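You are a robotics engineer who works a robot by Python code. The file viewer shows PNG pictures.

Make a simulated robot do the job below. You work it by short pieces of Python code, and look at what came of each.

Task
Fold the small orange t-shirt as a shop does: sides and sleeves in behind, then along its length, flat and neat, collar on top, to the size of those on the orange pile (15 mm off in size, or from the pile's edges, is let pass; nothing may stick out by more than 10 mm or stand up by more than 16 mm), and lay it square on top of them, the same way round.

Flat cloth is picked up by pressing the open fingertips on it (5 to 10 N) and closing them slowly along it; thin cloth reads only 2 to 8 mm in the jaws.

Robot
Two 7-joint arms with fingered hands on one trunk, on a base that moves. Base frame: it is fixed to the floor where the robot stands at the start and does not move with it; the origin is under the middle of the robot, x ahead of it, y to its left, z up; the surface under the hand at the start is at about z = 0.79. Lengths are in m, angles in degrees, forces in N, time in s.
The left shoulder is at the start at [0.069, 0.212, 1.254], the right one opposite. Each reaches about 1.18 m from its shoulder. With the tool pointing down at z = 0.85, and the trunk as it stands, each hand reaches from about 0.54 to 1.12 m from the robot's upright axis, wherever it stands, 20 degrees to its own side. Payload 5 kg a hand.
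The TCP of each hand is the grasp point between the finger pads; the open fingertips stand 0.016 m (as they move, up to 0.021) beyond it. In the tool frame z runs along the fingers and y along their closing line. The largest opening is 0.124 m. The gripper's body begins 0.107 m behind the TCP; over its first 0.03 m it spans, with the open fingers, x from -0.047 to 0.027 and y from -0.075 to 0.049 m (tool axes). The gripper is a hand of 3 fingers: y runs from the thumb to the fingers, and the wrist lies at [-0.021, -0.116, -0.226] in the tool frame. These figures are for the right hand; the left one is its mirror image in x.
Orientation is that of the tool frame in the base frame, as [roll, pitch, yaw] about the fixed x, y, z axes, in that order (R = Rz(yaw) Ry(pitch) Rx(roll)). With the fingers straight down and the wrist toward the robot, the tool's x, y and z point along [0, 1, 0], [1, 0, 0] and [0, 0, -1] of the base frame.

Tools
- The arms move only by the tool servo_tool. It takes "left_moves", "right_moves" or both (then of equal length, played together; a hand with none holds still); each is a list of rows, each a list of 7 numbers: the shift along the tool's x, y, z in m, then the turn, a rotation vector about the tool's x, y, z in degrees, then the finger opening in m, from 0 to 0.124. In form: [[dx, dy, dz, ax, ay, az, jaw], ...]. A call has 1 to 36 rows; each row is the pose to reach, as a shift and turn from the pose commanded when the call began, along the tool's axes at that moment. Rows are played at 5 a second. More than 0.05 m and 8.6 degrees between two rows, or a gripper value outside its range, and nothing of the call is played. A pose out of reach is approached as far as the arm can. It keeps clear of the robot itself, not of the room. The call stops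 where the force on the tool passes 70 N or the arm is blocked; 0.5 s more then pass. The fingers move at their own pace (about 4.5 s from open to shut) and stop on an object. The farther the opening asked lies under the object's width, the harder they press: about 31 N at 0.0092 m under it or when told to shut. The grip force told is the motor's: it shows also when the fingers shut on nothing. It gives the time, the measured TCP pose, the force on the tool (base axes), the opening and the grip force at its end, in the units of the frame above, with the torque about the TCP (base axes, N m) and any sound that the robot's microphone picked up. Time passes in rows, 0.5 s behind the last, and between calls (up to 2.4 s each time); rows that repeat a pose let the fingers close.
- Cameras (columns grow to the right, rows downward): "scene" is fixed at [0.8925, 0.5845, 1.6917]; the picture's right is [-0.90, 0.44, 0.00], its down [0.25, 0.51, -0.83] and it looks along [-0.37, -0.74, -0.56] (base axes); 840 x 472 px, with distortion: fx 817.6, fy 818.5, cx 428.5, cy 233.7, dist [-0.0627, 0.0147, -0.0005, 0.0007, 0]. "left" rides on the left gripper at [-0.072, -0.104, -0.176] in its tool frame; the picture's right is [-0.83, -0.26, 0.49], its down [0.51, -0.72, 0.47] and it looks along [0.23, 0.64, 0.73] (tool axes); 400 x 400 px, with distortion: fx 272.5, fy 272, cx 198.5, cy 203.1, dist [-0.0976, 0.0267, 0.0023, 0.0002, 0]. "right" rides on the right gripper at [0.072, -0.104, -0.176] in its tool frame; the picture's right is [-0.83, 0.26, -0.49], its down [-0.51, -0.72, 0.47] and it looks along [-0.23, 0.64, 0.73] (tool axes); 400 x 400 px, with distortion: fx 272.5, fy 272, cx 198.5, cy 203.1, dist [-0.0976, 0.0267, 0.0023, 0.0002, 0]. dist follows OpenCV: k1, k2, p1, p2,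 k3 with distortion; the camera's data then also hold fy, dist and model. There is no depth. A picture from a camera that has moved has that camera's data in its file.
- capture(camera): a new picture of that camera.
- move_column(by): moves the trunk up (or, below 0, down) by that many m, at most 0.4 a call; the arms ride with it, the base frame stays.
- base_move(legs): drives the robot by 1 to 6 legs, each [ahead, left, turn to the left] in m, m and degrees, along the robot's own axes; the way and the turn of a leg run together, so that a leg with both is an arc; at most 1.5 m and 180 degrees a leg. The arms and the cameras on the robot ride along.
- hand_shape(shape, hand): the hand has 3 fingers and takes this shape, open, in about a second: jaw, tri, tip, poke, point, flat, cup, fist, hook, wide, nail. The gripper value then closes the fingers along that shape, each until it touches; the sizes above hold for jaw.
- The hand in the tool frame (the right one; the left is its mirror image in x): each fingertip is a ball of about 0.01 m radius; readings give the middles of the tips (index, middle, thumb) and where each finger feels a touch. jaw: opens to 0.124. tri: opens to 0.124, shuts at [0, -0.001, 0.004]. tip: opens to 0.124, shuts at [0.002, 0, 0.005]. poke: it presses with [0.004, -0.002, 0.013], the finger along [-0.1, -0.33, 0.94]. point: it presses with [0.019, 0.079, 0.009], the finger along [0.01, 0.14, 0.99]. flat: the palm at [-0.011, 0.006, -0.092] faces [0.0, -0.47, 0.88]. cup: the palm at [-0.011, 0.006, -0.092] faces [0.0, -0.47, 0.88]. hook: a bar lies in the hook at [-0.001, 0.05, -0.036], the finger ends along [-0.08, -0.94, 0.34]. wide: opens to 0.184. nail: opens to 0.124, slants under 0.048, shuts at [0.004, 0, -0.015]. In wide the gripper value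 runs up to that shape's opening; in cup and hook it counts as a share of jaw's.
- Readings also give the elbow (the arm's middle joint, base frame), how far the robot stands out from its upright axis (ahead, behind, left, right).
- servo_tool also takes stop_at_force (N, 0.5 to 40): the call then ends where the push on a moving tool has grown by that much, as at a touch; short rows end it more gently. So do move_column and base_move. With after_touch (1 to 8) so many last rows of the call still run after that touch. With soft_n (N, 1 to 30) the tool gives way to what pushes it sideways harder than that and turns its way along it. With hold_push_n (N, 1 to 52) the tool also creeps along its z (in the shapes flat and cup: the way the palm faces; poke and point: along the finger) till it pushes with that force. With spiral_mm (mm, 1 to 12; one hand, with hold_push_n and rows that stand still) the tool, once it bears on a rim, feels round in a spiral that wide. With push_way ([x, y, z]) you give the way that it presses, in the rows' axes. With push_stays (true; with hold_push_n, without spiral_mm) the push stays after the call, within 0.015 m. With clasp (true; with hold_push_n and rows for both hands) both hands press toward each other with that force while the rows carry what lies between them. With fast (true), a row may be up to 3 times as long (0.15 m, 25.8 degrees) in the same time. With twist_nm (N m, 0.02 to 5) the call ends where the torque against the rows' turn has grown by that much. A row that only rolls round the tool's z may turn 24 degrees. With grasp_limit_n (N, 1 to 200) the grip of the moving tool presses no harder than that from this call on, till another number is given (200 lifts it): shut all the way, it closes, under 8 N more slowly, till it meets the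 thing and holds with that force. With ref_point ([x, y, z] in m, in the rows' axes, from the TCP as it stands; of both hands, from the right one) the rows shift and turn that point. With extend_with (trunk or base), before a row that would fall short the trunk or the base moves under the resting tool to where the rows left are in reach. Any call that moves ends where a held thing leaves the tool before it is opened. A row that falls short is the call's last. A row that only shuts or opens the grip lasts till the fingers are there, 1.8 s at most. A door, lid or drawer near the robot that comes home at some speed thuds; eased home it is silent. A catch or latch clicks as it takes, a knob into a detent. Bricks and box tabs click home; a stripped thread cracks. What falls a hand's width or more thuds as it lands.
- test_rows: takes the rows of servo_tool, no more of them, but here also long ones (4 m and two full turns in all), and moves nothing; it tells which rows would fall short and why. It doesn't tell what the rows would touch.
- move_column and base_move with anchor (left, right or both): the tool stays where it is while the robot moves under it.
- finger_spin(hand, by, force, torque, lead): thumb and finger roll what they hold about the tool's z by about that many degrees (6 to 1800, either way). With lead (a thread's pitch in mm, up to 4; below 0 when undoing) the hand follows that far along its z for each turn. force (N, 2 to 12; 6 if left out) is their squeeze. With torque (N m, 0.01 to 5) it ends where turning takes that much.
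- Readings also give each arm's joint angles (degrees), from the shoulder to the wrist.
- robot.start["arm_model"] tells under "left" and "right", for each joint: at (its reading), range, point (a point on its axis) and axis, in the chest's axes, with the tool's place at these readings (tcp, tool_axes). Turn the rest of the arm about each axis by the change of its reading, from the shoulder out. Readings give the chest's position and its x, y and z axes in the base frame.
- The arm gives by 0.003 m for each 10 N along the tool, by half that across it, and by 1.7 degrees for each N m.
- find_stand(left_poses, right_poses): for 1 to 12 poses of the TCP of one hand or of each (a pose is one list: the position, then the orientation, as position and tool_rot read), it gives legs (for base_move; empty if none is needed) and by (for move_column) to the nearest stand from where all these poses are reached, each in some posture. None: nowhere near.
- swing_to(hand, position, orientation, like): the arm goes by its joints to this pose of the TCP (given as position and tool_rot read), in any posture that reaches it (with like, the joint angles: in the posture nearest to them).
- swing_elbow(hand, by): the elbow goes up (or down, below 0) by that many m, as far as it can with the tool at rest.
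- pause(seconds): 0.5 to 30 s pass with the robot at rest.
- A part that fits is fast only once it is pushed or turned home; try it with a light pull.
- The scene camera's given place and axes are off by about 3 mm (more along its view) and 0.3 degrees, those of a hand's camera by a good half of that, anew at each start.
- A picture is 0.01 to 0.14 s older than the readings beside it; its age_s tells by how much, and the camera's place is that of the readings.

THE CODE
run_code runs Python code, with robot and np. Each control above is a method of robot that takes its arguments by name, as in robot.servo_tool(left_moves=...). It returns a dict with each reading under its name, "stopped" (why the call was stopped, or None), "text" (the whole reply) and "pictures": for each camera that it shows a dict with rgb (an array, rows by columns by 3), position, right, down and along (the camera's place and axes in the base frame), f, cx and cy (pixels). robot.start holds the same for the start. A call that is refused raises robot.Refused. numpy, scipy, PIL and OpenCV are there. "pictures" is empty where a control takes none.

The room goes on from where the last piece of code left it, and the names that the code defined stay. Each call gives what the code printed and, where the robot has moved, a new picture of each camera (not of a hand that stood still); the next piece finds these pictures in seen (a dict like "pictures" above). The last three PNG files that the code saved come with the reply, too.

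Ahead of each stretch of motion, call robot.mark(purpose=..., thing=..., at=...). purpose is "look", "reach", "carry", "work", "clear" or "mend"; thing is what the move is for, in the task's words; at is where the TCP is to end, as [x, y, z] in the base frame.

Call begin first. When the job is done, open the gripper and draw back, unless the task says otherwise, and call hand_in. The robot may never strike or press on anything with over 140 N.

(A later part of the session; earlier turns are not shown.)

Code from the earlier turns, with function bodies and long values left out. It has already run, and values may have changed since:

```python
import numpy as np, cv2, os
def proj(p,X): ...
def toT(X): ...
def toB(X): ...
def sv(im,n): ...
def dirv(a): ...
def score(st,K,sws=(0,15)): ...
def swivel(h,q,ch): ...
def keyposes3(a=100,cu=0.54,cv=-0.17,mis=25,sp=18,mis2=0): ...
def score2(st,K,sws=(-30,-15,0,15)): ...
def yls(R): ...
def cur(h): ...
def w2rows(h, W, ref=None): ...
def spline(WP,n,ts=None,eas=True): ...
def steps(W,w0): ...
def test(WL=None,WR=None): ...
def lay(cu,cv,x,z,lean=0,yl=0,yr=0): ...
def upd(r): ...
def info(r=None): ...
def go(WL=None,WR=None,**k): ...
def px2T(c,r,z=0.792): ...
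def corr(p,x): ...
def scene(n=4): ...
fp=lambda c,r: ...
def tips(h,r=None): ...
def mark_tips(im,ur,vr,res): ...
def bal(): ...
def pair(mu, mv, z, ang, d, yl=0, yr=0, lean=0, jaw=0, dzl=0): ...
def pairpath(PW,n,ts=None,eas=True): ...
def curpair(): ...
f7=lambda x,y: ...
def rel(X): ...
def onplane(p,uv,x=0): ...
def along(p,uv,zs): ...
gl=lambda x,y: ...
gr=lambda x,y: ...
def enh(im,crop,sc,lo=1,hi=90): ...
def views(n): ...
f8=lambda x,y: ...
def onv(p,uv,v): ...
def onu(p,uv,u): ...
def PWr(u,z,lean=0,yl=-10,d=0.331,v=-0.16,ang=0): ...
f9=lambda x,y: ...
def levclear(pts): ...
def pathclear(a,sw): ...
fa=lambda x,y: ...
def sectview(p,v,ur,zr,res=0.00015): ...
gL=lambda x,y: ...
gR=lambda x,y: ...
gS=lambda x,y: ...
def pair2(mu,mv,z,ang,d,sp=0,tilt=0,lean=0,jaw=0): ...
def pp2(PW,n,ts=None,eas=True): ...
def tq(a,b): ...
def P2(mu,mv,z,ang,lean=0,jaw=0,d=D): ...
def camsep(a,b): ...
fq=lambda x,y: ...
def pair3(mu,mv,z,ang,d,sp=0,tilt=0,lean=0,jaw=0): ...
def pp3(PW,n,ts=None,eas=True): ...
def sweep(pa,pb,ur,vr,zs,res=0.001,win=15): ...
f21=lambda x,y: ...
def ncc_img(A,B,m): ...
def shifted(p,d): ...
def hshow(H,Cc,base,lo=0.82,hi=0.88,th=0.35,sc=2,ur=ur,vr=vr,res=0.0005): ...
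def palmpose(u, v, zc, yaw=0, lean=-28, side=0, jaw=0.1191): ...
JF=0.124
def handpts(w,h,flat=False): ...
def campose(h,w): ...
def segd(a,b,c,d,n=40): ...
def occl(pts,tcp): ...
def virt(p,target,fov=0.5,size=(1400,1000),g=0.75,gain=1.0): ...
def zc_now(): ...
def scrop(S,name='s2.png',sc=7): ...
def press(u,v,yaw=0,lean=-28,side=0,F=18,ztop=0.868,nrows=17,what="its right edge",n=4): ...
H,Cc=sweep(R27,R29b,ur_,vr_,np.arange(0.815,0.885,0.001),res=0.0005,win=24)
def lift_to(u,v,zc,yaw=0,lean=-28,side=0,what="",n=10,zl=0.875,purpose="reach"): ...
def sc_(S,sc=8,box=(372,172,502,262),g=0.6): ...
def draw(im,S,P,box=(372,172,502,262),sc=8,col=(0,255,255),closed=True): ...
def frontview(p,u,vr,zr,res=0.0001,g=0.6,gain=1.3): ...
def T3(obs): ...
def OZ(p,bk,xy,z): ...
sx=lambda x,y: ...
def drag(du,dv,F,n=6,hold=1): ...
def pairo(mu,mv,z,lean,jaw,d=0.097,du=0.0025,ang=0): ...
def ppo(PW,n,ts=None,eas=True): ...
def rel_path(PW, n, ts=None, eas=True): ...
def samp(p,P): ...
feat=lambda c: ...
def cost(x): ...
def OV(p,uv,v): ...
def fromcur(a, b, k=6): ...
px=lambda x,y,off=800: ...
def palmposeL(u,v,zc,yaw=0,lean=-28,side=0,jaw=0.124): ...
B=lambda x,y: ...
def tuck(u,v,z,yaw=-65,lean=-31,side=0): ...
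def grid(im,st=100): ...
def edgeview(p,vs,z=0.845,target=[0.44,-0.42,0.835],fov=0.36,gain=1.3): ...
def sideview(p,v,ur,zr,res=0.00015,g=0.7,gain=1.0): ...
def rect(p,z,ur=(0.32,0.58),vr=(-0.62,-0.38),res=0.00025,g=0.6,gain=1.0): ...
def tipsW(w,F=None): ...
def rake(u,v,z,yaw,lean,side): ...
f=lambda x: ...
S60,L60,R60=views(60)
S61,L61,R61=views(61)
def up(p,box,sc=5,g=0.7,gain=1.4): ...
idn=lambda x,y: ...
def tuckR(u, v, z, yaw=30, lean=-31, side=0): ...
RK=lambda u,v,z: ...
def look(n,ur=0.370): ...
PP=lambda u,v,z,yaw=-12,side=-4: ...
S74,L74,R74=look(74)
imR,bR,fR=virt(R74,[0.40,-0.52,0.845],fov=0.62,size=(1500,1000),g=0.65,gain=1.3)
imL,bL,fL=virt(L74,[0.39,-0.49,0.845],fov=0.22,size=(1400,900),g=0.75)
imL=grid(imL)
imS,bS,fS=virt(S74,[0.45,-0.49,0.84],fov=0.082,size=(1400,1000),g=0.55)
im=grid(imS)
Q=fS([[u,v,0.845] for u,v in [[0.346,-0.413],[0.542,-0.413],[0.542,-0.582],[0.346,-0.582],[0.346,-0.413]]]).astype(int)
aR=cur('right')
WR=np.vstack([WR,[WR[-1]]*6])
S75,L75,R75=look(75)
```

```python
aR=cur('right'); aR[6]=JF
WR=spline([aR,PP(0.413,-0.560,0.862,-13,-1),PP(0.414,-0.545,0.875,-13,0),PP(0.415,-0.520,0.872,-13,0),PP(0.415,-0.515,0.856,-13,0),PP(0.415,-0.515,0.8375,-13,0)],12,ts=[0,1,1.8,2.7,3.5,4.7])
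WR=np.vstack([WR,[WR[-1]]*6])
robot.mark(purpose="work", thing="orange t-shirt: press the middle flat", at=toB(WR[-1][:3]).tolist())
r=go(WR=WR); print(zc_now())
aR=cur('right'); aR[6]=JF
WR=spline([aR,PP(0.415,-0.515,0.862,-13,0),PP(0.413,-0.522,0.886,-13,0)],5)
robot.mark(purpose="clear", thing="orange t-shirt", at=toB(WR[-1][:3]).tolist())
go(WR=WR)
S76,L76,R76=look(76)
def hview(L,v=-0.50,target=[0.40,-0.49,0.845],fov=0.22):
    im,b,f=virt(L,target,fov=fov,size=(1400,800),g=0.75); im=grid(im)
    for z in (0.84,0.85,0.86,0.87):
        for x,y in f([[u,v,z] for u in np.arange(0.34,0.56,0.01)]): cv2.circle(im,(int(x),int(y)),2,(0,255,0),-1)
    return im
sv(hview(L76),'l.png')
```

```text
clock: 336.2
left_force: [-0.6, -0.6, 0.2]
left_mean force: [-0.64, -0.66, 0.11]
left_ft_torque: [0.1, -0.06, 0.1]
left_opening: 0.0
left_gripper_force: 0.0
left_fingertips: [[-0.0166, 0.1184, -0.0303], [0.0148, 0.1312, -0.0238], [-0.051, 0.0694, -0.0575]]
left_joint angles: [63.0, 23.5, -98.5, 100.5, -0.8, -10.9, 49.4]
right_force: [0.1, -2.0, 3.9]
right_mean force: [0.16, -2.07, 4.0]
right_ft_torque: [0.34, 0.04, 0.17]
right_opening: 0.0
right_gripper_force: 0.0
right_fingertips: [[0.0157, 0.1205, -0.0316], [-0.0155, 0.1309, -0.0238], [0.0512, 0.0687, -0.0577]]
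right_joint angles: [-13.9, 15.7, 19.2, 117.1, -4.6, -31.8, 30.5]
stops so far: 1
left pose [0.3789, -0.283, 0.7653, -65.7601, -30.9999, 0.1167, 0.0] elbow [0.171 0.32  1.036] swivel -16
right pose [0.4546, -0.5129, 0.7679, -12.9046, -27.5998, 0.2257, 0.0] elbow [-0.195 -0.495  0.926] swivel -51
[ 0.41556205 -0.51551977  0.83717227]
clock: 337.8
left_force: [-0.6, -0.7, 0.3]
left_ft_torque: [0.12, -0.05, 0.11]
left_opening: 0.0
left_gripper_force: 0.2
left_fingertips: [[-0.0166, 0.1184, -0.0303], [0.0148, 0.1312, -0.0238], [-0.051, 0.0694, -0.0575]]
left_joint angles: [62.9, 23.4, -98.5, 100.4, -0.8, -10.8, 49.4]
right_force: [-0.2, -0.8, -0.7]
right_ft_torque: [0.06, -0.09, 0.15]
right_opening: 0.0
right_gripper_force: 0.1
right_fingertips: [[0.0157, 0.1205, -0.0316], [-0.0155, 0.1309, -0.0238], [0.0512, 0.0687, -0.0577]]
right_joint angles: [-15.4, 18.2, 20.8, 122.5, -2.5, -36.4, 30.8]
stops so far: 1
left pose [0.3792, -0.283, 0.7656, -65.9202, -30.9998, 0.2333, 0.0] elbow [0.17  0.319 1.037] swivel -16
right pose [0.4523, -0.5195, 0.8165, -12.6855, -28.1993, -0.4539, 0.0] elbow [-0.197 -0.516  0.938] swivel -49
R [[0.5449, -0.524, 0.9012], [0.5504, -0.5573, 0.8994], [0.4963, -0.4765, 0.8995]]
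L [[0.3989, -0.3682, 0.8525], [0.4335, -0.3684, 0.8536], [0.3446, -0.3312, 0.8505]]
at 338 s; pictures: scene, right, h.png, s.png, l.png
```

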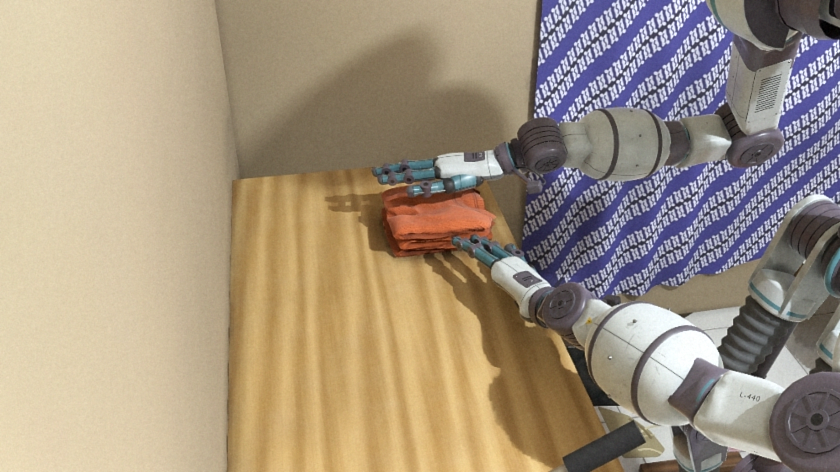

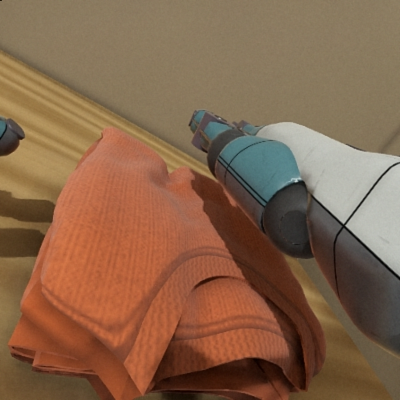

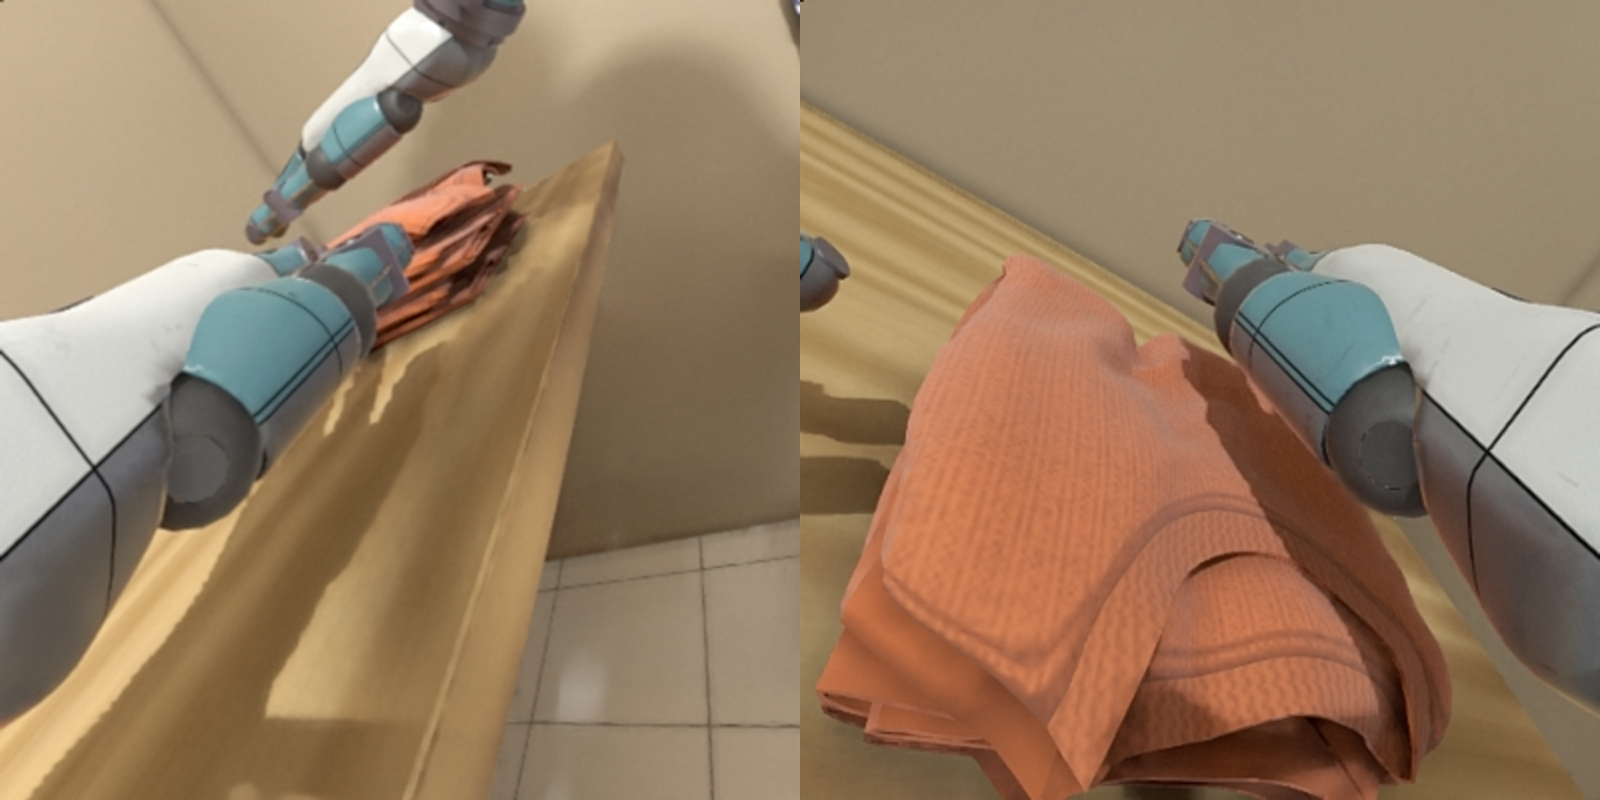

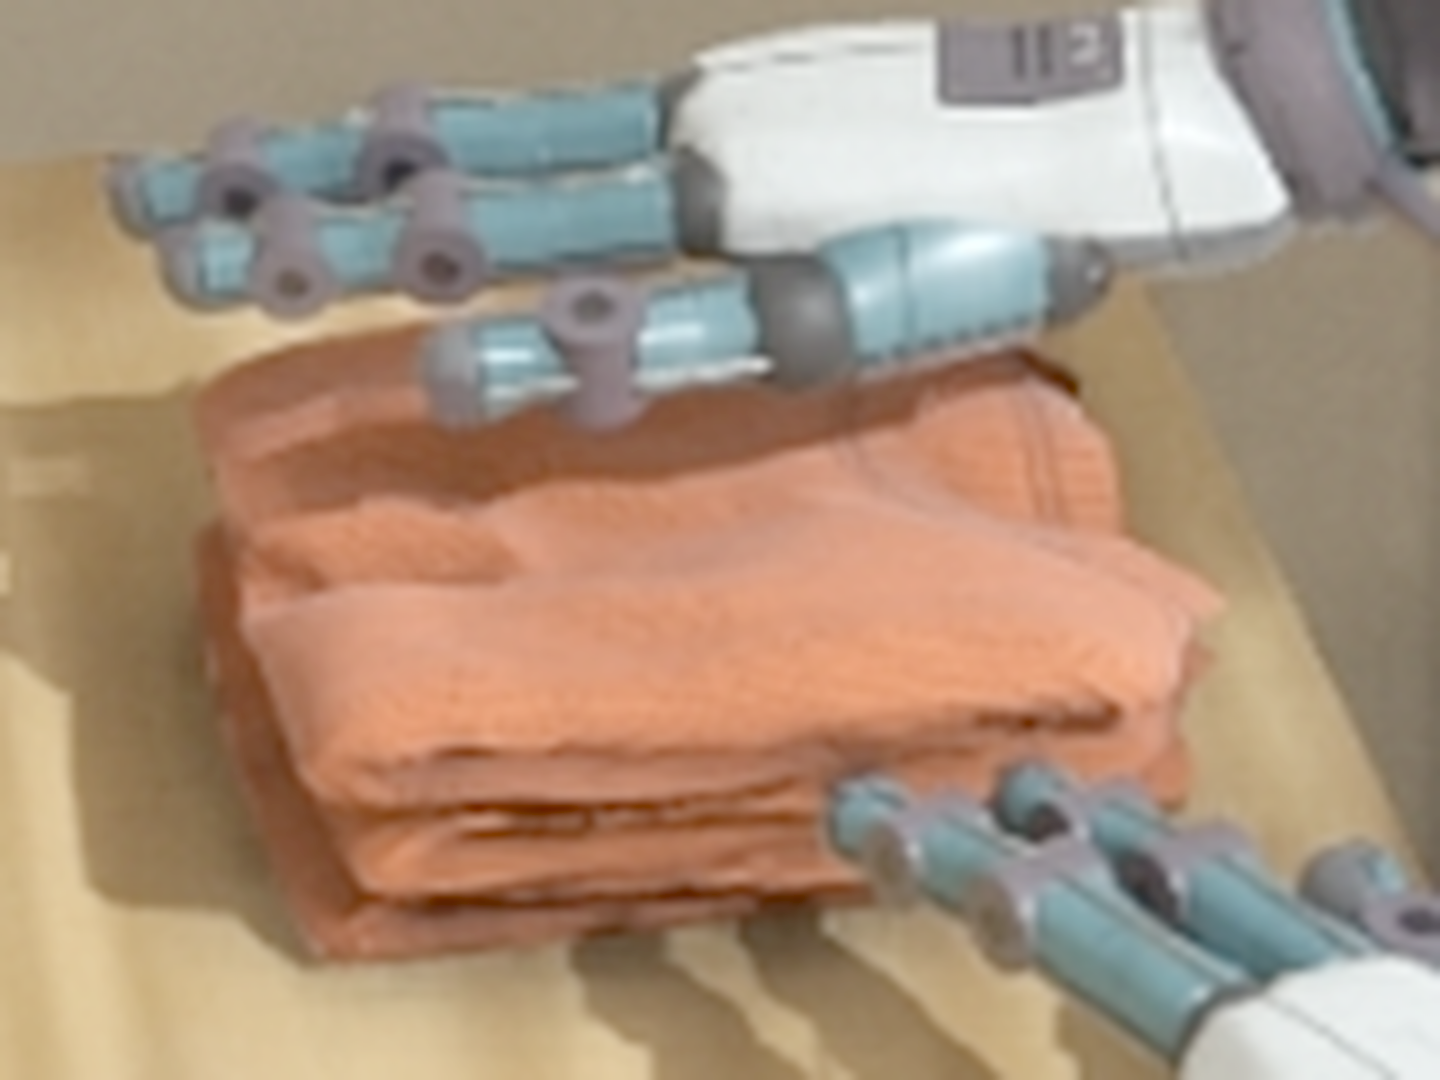

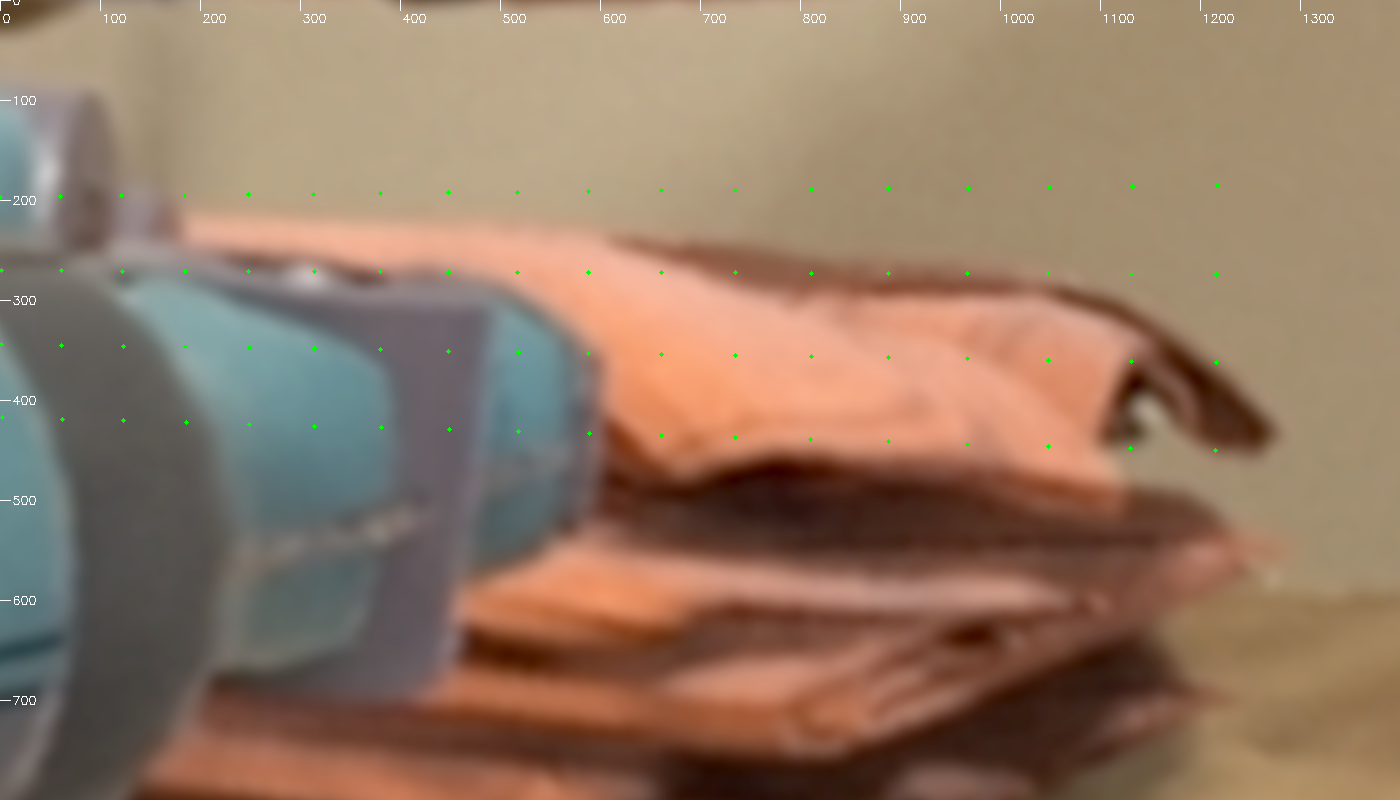

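```python
aR=cur('right'); aR[6]=JF
WR=spline([aR,PP(0.419,-0.486,0.877,-14,-1),PP(0.421,-0.477,0.860,-14,-1),PP(0.421,-0.477,0.838,-14,-1)],10,ts=[0,1.3,2.2,3.5])
WR=np.vstack([WR,[WR[-1]]*7])
robot.mark(purpose="work", thing="orange t-shirt: press the left shoulder flat", at=toB(WR[-1][:3]).tolist())
r=go(WR=WR); print(zc_now())
S77,L77,R77=look(77)
im,bR,fR=edgeview(R77,[-0.40,-0.41,-0.42,-0.43],z=0.840,fov=0.55,target=[0.42,-0.43,0.835]); sv(im,'r.png')
```

```text
clock: 341.2
left_force: [-0.8, -0.8, 0.2]
left_mean force: [-0.76, -0.69, 0.16]
left_ft_torque: [0.13, -0.08, 0.14]
left_opening: 0.0
left_gripper_force: 0.0
left_fingertips: [[-0.0166, 0.1184, -0.0303], [0.0148, 0.1312, -0.0238], [-0.051, 0.0694, -0.0575]]
left_joint angles: [62.8, 23.4, -98.5, 100.3, -0.9, -10.7, 49.4]
right_force: [-0.3, -0.2, 2.6]
right_mean force: [-0.35, -0.41, 2.74]
right_ft_torque: [0.17, 0.0, 0.17]
right_opening: 0.0
right_gripper_force: 0.1
right_fingertips: [[0.0157, 0.1205, -0.0316], [-0.0155, 0.1309, -0.0238], [0.0502, 0.0693, -0.0579]]
right_joint angles: [-12.1, 13.1, 15.4, 118.3, -13.8, -34.8, 35.1]
stops so far: 1
left pose [0.3788, -0.2829, 0.7654, -65.7601, -30.9999, 0.1167, 0.0] elbow [0.17  0.32  1.036] swivel -16
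right pose [0.4605, -0.4759, 0.7694, -14.0262, -28.0977, -0.7935, 0.0] elbow [-0.189 -0.47   0.915] swivel -58
[ 0.42116661 -0.47625884  0.83851098]
R [[0.5532, -0.4824, 0.8538], [0.5579, -0.5158, 0.8522], [0.5061, -0.4347, 0.8525]]
L [[0.3989, -0.3681, 0.8523], [0.4334, -0.3682, 0.8534], [0.3445, -0.3312, 0.8503]]
at 341 s; pictures: scene, right, h.png, s.png, r.png
```

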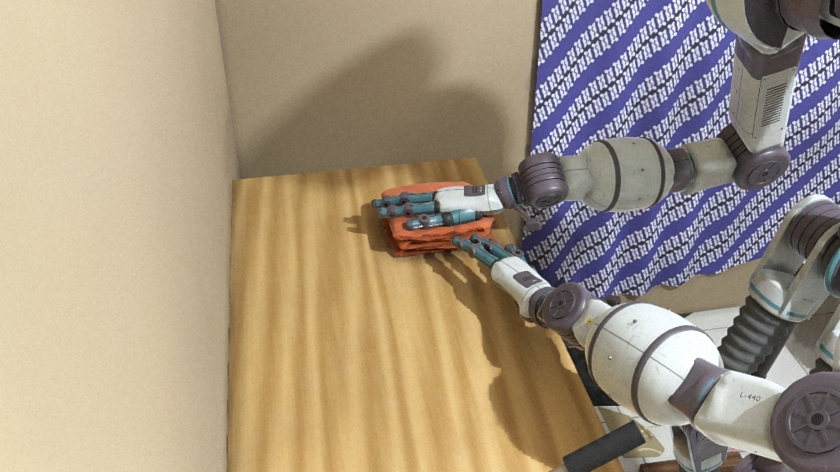

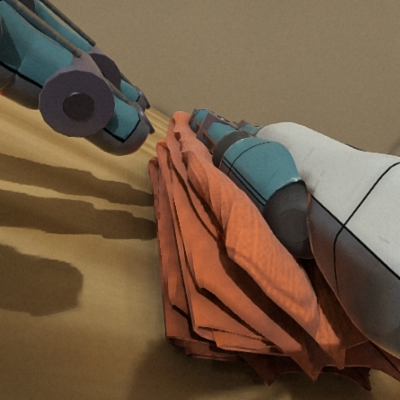

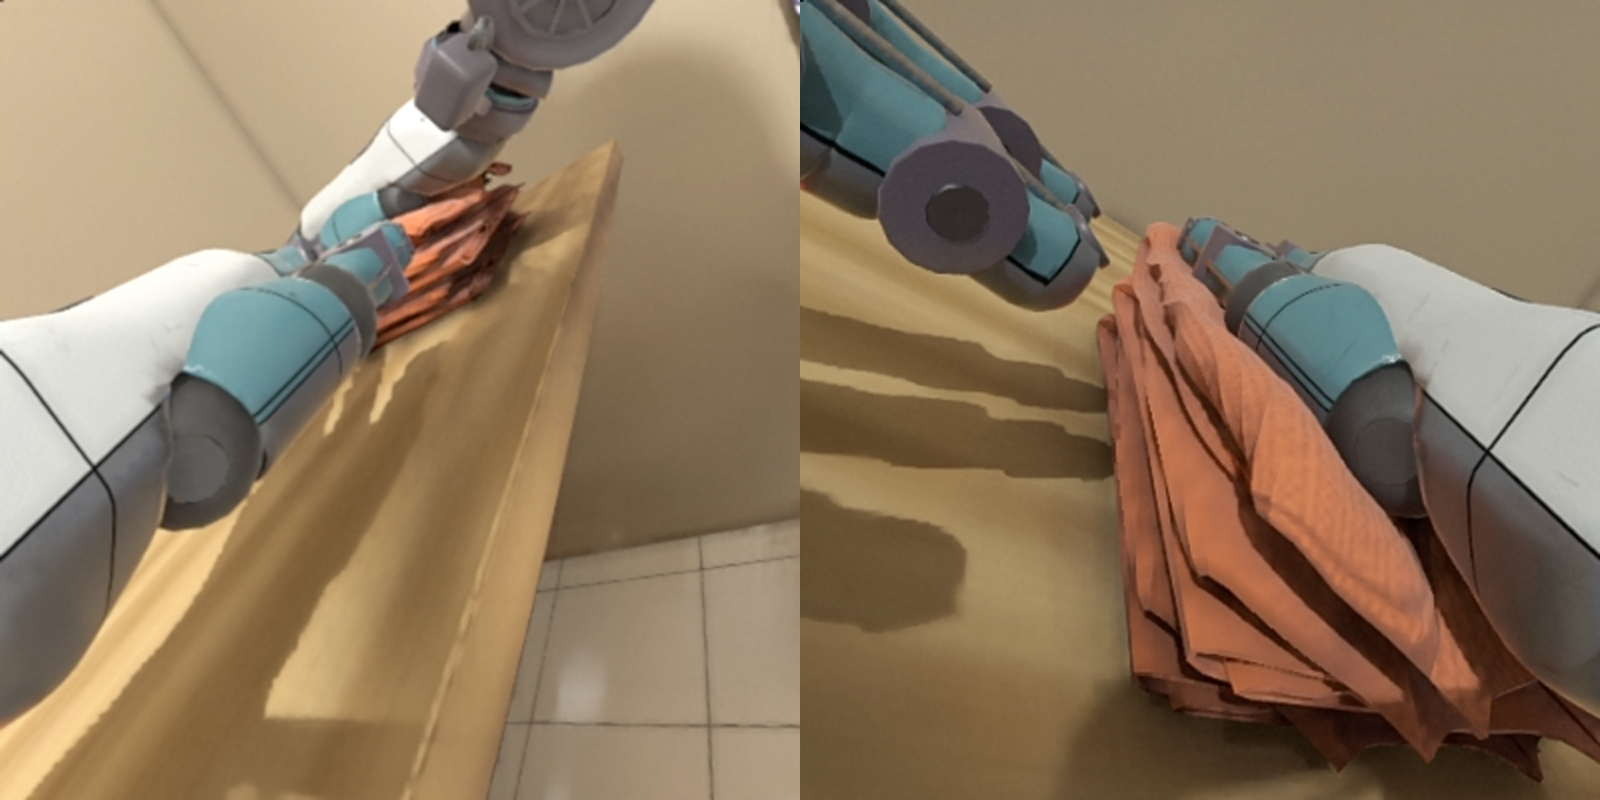

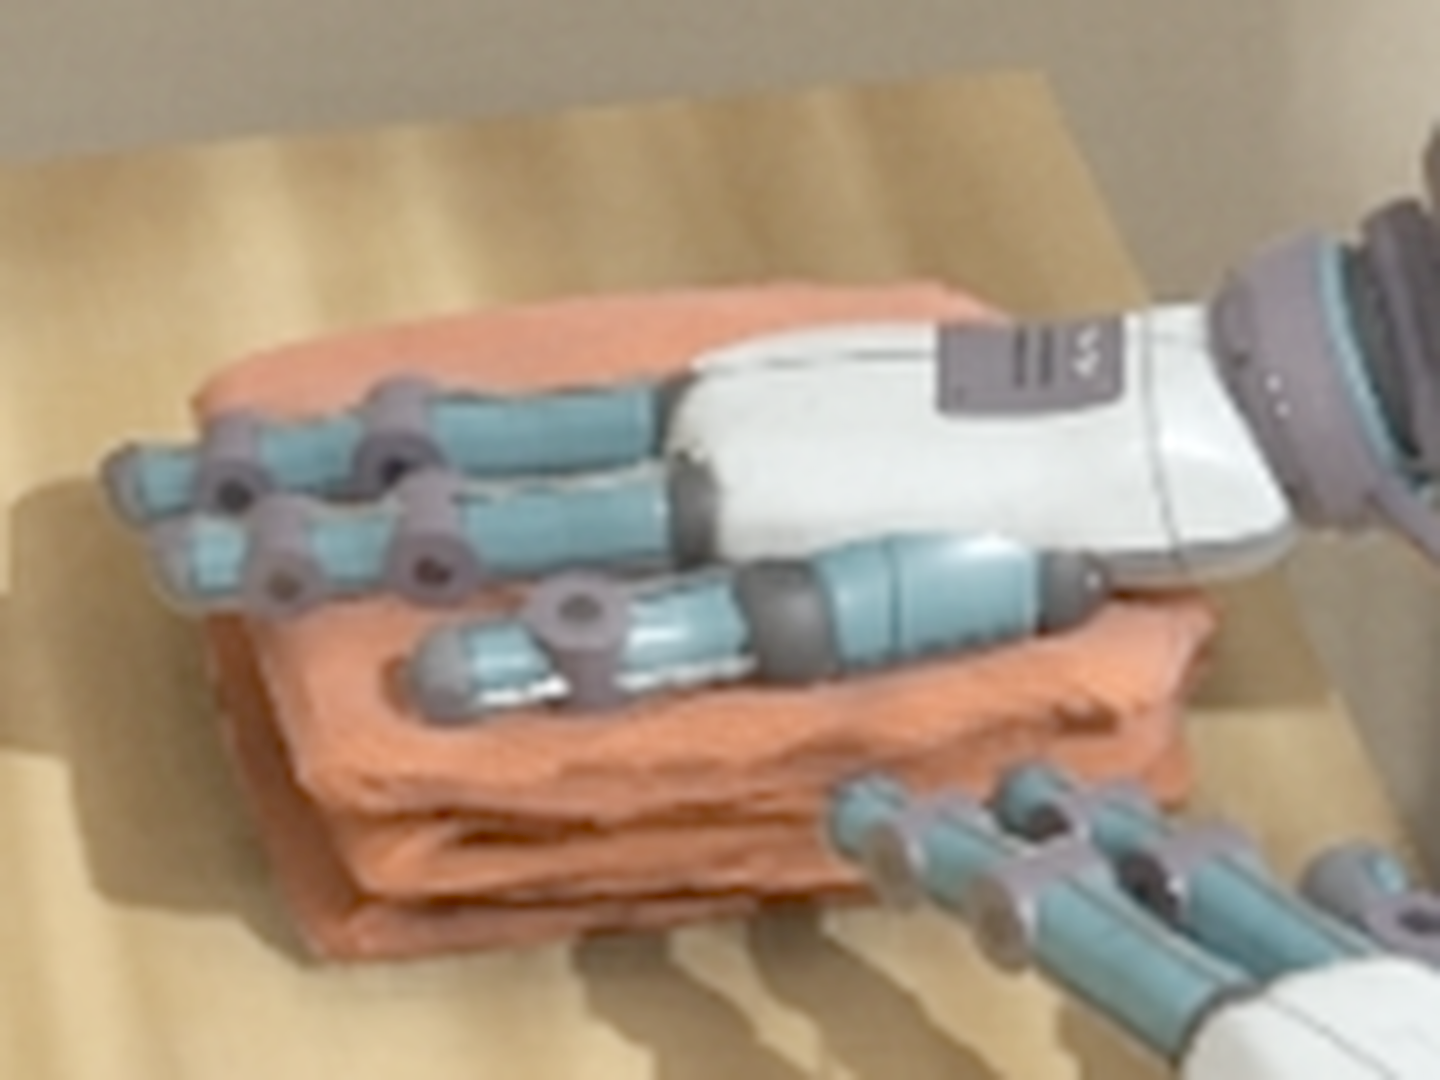

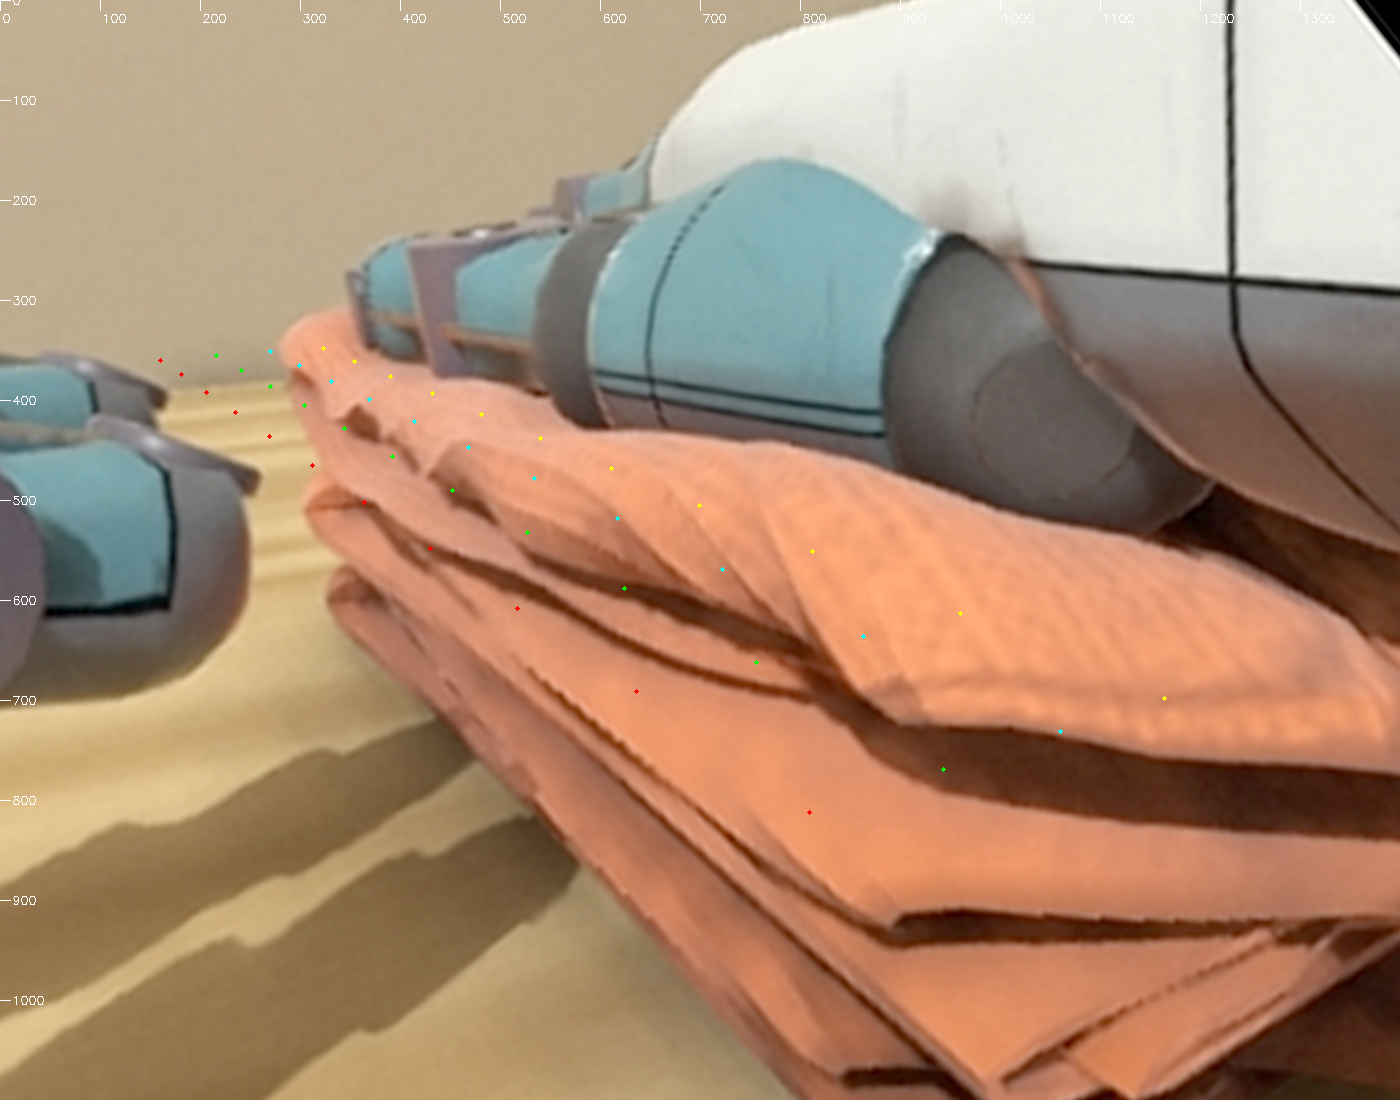

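```python
aR=cur('right'); aR[6]=JF
WR=spline([aR,PP(0.421,-0.477,0.862,-14,-1),rake(0.556,-0.505,0.895,-13,-18,-2),rake(0.565,-0.52,0.905,-12,10,-7),rake(0.58,-0.535,0.905,-12.25,32,-12)],18,ts=[0,0.8,2,4.5,6.5])
print(steps(WR,aR)); test(WR=WR); print(handpts(WR[-1],'right',True)[0].round(3), np.array([tipsW(w)[:,2].min() for w in WR]).round(3))
robot.mark(purpose="clear", thing="orange t-shirt", at=toB(WR[-1][:3]).tolist())
go(WR=WR)
S78,L78,R78=look(78); print(toT(R78['position']))
sv(rect(R78,0.843,res=0.00022,ur=(0.32,0.58),g=0.7,gain=1.3),'r.png')
sv(hview(L78),'l.png')
```

```text
(np.float64(0.0139), np.float64(5.4))
every row is in reach
right fingertips at the last pose, as now bent (base frame): [[0.42, -0.656, 0.907], [0.412, -0.688, 0.901], [0.409, -0.605, 0.95]]
[ 0.48  -0.41   1.137] [0.857 0.865 0.874 0.883 0.889 0.894 0.898 0.901 0.902 0.903 0.903 0.903
 0.903 0.903 0.902 0.902 0.902 0.902]
clock: 345.3
left_force: [-0.9, -0.6, 0.2]
left_ft_torque: [0.1, -0.08, 0.14]
left_opening: 0.0
left_gripper_force: 0.1
left_fingertips: [[-0.0166, 0.1184, -0.0303], [0.0148, 0.1312, -0.0238], [-0.051, 0.0694, -0.0575]]
left_joint angles: [62.9, 23.4, -98.5, 100.4, -0.8, -10.8, 49.4]
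right_force: [0.2, 0.0, 0.3]
right_ft_torque: [0.02, 0.02, 0.01]
right_opening: 0.0
right_gripper_force: 0.0
right_fingertips: [[0.0155, 0.1165, -0.0273], [-0.0155, 0.1309, -0.0238], [0.0514, 0.0694, -0.0594]]
right_joint angles: [21.6, 52.7, 1.6, 112.8, 45.2, -113.1, 31.0]
stops so far: 1
left pose [0.3785, -0.2832, 0.7649, -65.7601, -30.9999, 0.1167, 0.0] elbow [0.17  0.32  1.036] swivel -16
right pose [0.4608, -0.5153, 0.9481, -12.584, 31.8792, -12.511, 0.0] elbow [ 0.109 -0.676  1.06 ] swivel -36
R [[0.574, -0.5189, 0.9064], [0.5809, -0.5523, 0.9015], [0.5562, -0.472, 0.9512]]
L [[0.3986, -0.3684, 0.8518], [0.4331, -0.3685, 0.8529], [0.3442, -0.3315, 0.8498]]
[ 0.47806533 -0.40775957  1.1363    ]
at 345 s; pictures: scene, right, s.png, r.png, l.png
```

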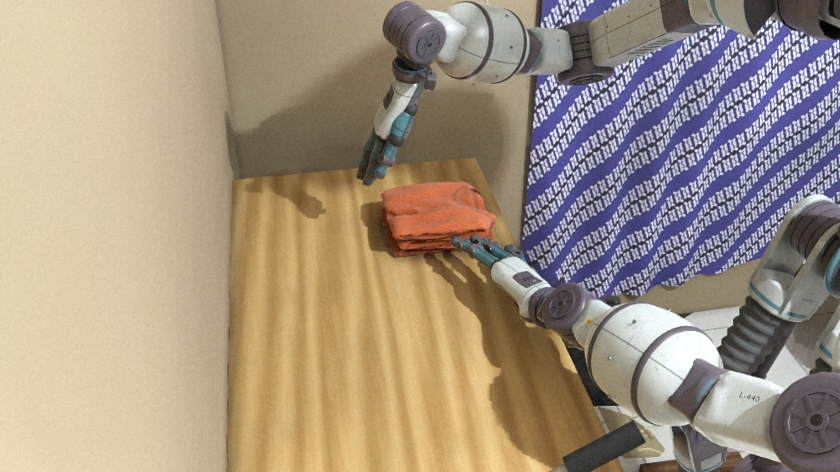

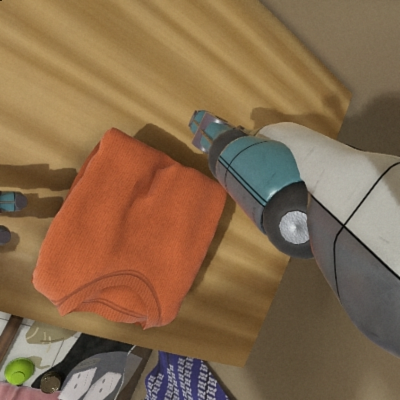

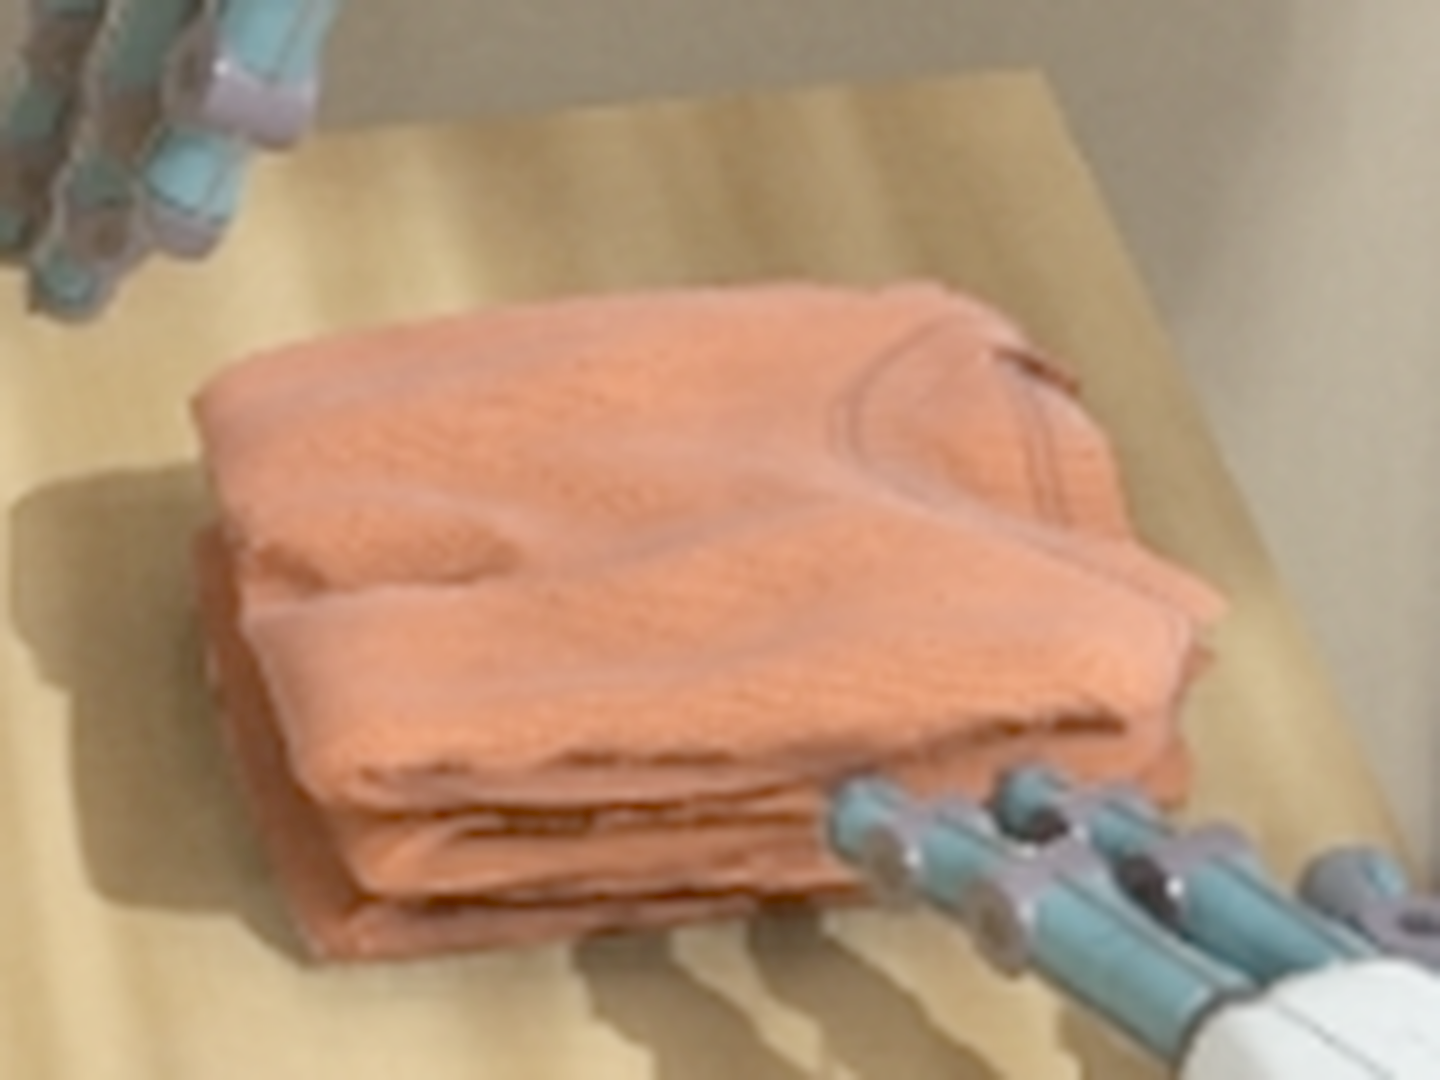

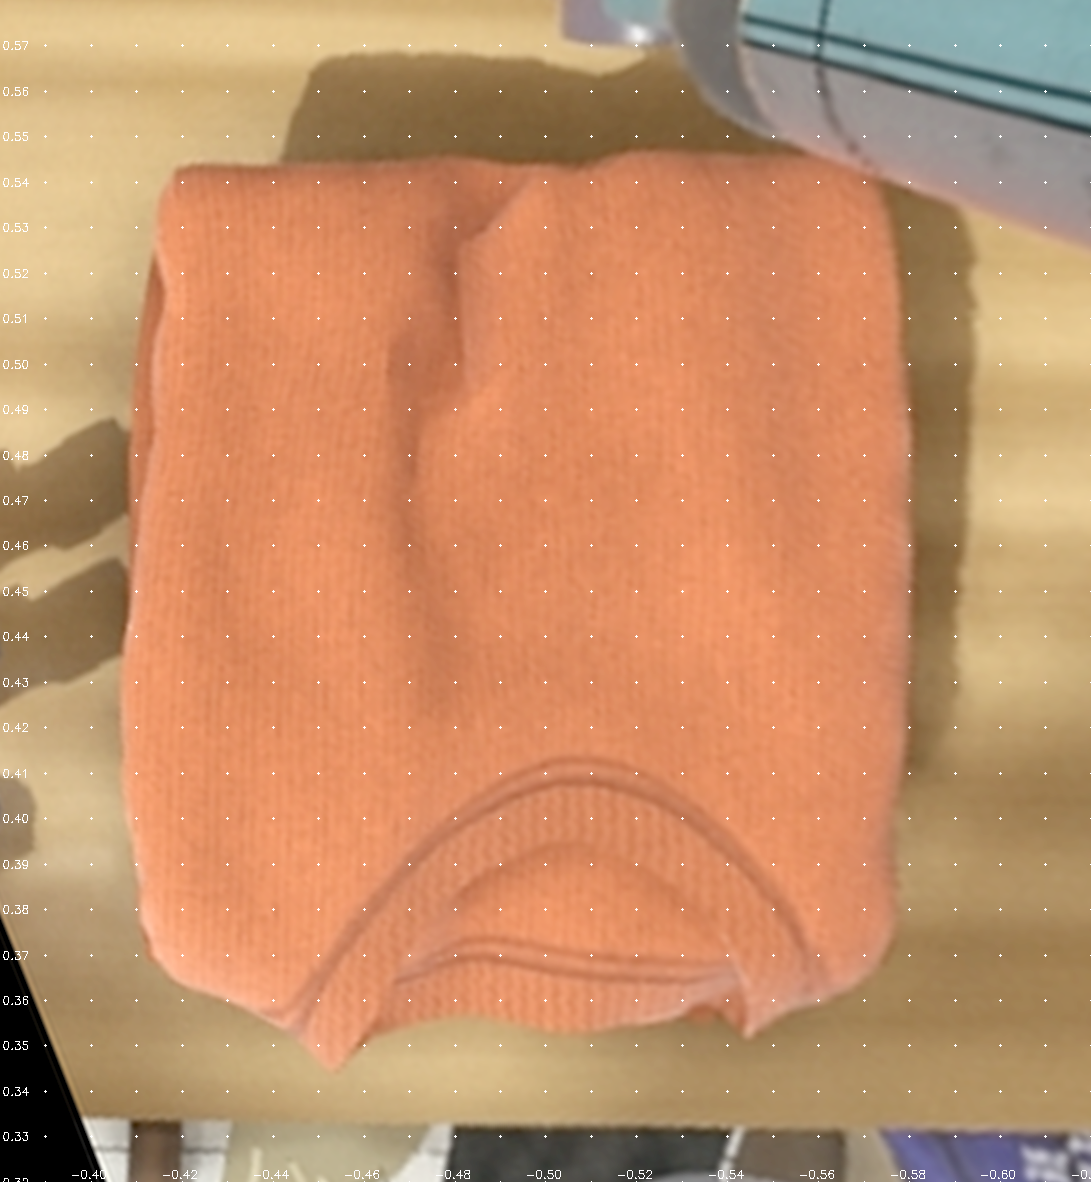

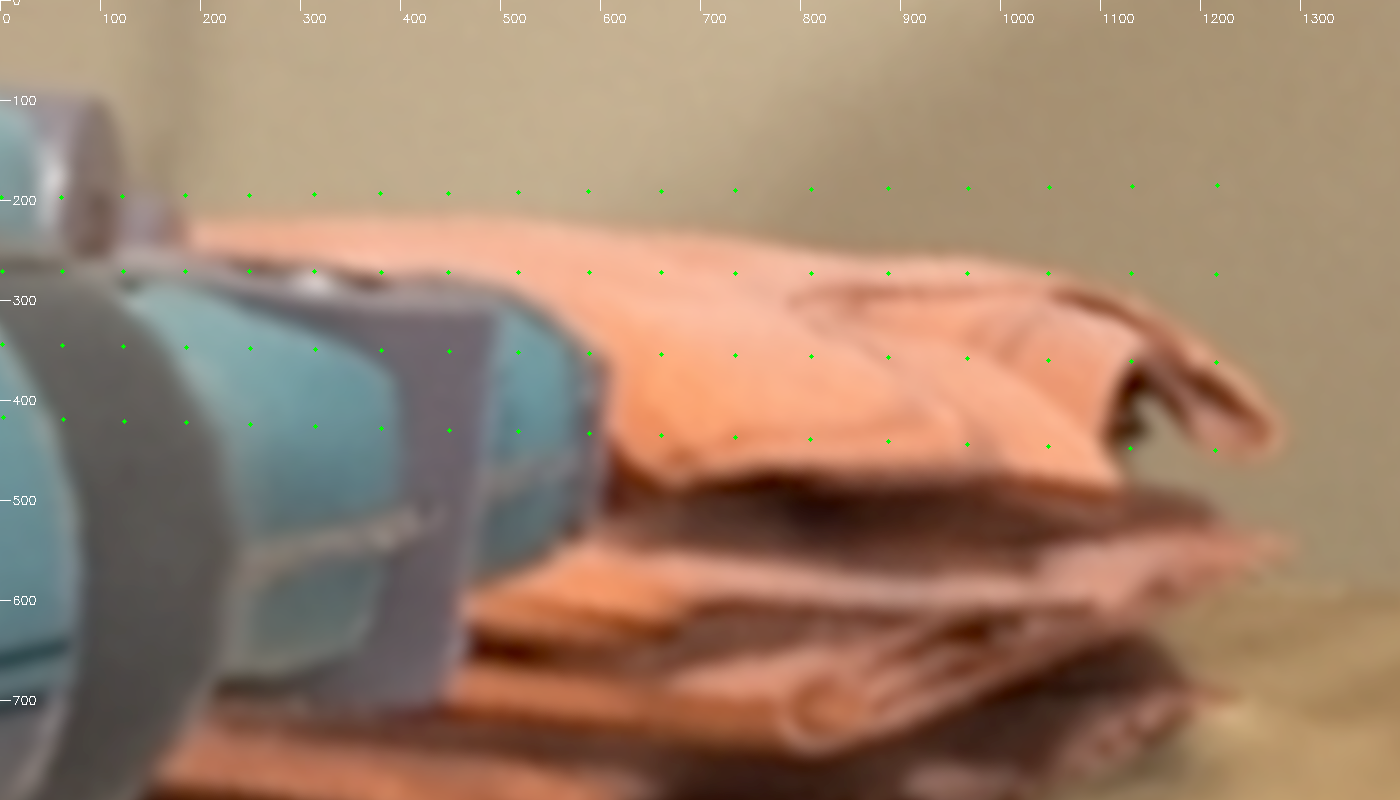

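```python
from scipy import ndimage as ndi
def ortho(p,z,ur,vr,res):
    us=np.arange(ur[1],ur[0],-res); vs=np.arange(vr[1],vr[0],-res); Vv,U=np.meshgrid(vs,us)
    Z=np.broadcast_to(z,U.shape)
    uv=proj(p,toB(np.stack([U.ravel(),Vv.ravel(),Z.ravel()],1))).astype(np.float32)
    g=p['rgb'].astype(np.float32)@np.array([0.5,0.35,0.15],np.float32)
    return cv2.remap(g,uv[:,0].reshape(U.shape),uv[:,1].reshape(U.shape),cv2.INTER_CUBIC),us,vs
def sweep(ps,ur=(0.34,0.555),vr=(-0.60,-0.395),res=0.0005,zs=np.arange(0.825,0.885,0.001),hp=5,win=14):
    C=[]
    for z in zs:
        I=[]
        for p in ps:
            g,us,vs=ortho(p,z,ur,vr,res); g=ndi.gaussian_filter(g,0.8); g=g-ndi.gaussian_filter(g,hp); I.append(g)
        c=0;n=0
        for i in range(len(I)):
            for j in range(i):
                f=lambda a:ndi.gaussian_filter(a,win)
                c=c+f(I[i]*I[j])/np.sqrt(f(I[i]**2)*f(I[j]**2)+1e-6); n+=1
        C.append(c/n)
    C=np.array(C); k=C.argmax(0); return zs[k],C.max(0),us,vs
import matplotlib; matplotlib.use('Agg'); import matplotlib.pyplot as plt
def hmap(H,Q,us,vs,name,lo=0.835,hi=0.87):
    fig,ax=plt.subplots(1,2,figsize=(15,7.5))
    m=ax[0].imshow(H,extent=[vs[0],vs[-1],us[-1],us[0]],cmap='turbo',vmin=lo,vmax=hi); plt.colorbar(m,ax=ax[0])
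    m=ax[1].imshow(Q,extent=[vs[0],vs[-1],us[-1],us[0]],cmap='gray',vmin=0,vmax=1); plt.colorbar(m,ax=ax[1])
    fig.tight_layout(); fig.canvas.draw(); sv(np.array(fig.canvas.buffer_rgba())[...,:3].copy(),name); plt.close(fig)
H,Q,us,vs=sweep([R60,R61]); hmap(H,Q,us,vs,'hm.png')
```

```text
Traceback (most recent call last):
  File "code179", line 22, in <module>
    import matplotlib; matplotlib.use('Agg'); import matplotlib.pyplot as plt
    ^^^^^^^^^^^^^^^^^
ModuleNotFoundError: No module named 'matplotlib'
at 345 s; pictures: none, as the robot has not moved
```

```python
def hmap(H,Q,us,vs,name,lo=0.835,hi=0.87,qmin=0.0):
    a=cv2.applyColorMap(np.clip((H-lo)/(hi-lo)*255,0,255).astype(np.uint8),cv2.COLORMAP_TURBO)[...,::-1].copy(); a[Q<qmin]=0
    b=np.repeat(np.clip(Q*255,0,255).astype(np.uint8)[...,None],3,2)
    a=cv2.resize(a,None,fx=2,fy=2,interpolation=cv2.INTER_NEAREST); b=cv2.resize(b,None,fx=2,fy=2)
    for u in np.arange(0.36,0.55,0.02):
        for v in np.arange(-0.42,-0.59,-0.02):
            i=np.abs(us-u).argmin(); j=np.abs(vs-v).argmin(); cv2.putText(a,'%d'%round(H[i,j]*1000),(2*j-14,2*i+4),0,0.42,(255,255,255),1)
        cv2.putText(b,'%.2f'%u,(2,2*i+4),0,0.4,(255,255,0),1)
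    for v in np.arange(-0.42,-0.59,-0.02): cv2.putText(b,'%.2f'%v,(2*np.abs(vs-v).argmin()-20,b.shape[0]-4),0,0.4,(255,255,0),1)
    sv(np.hstack([a,b]),name)
H,Q,us,vs=sweep([R60,R61]); hmap(H,Q,us,vs,'hm.png')
```

```text
at 345 s; pictures: hm.png
```

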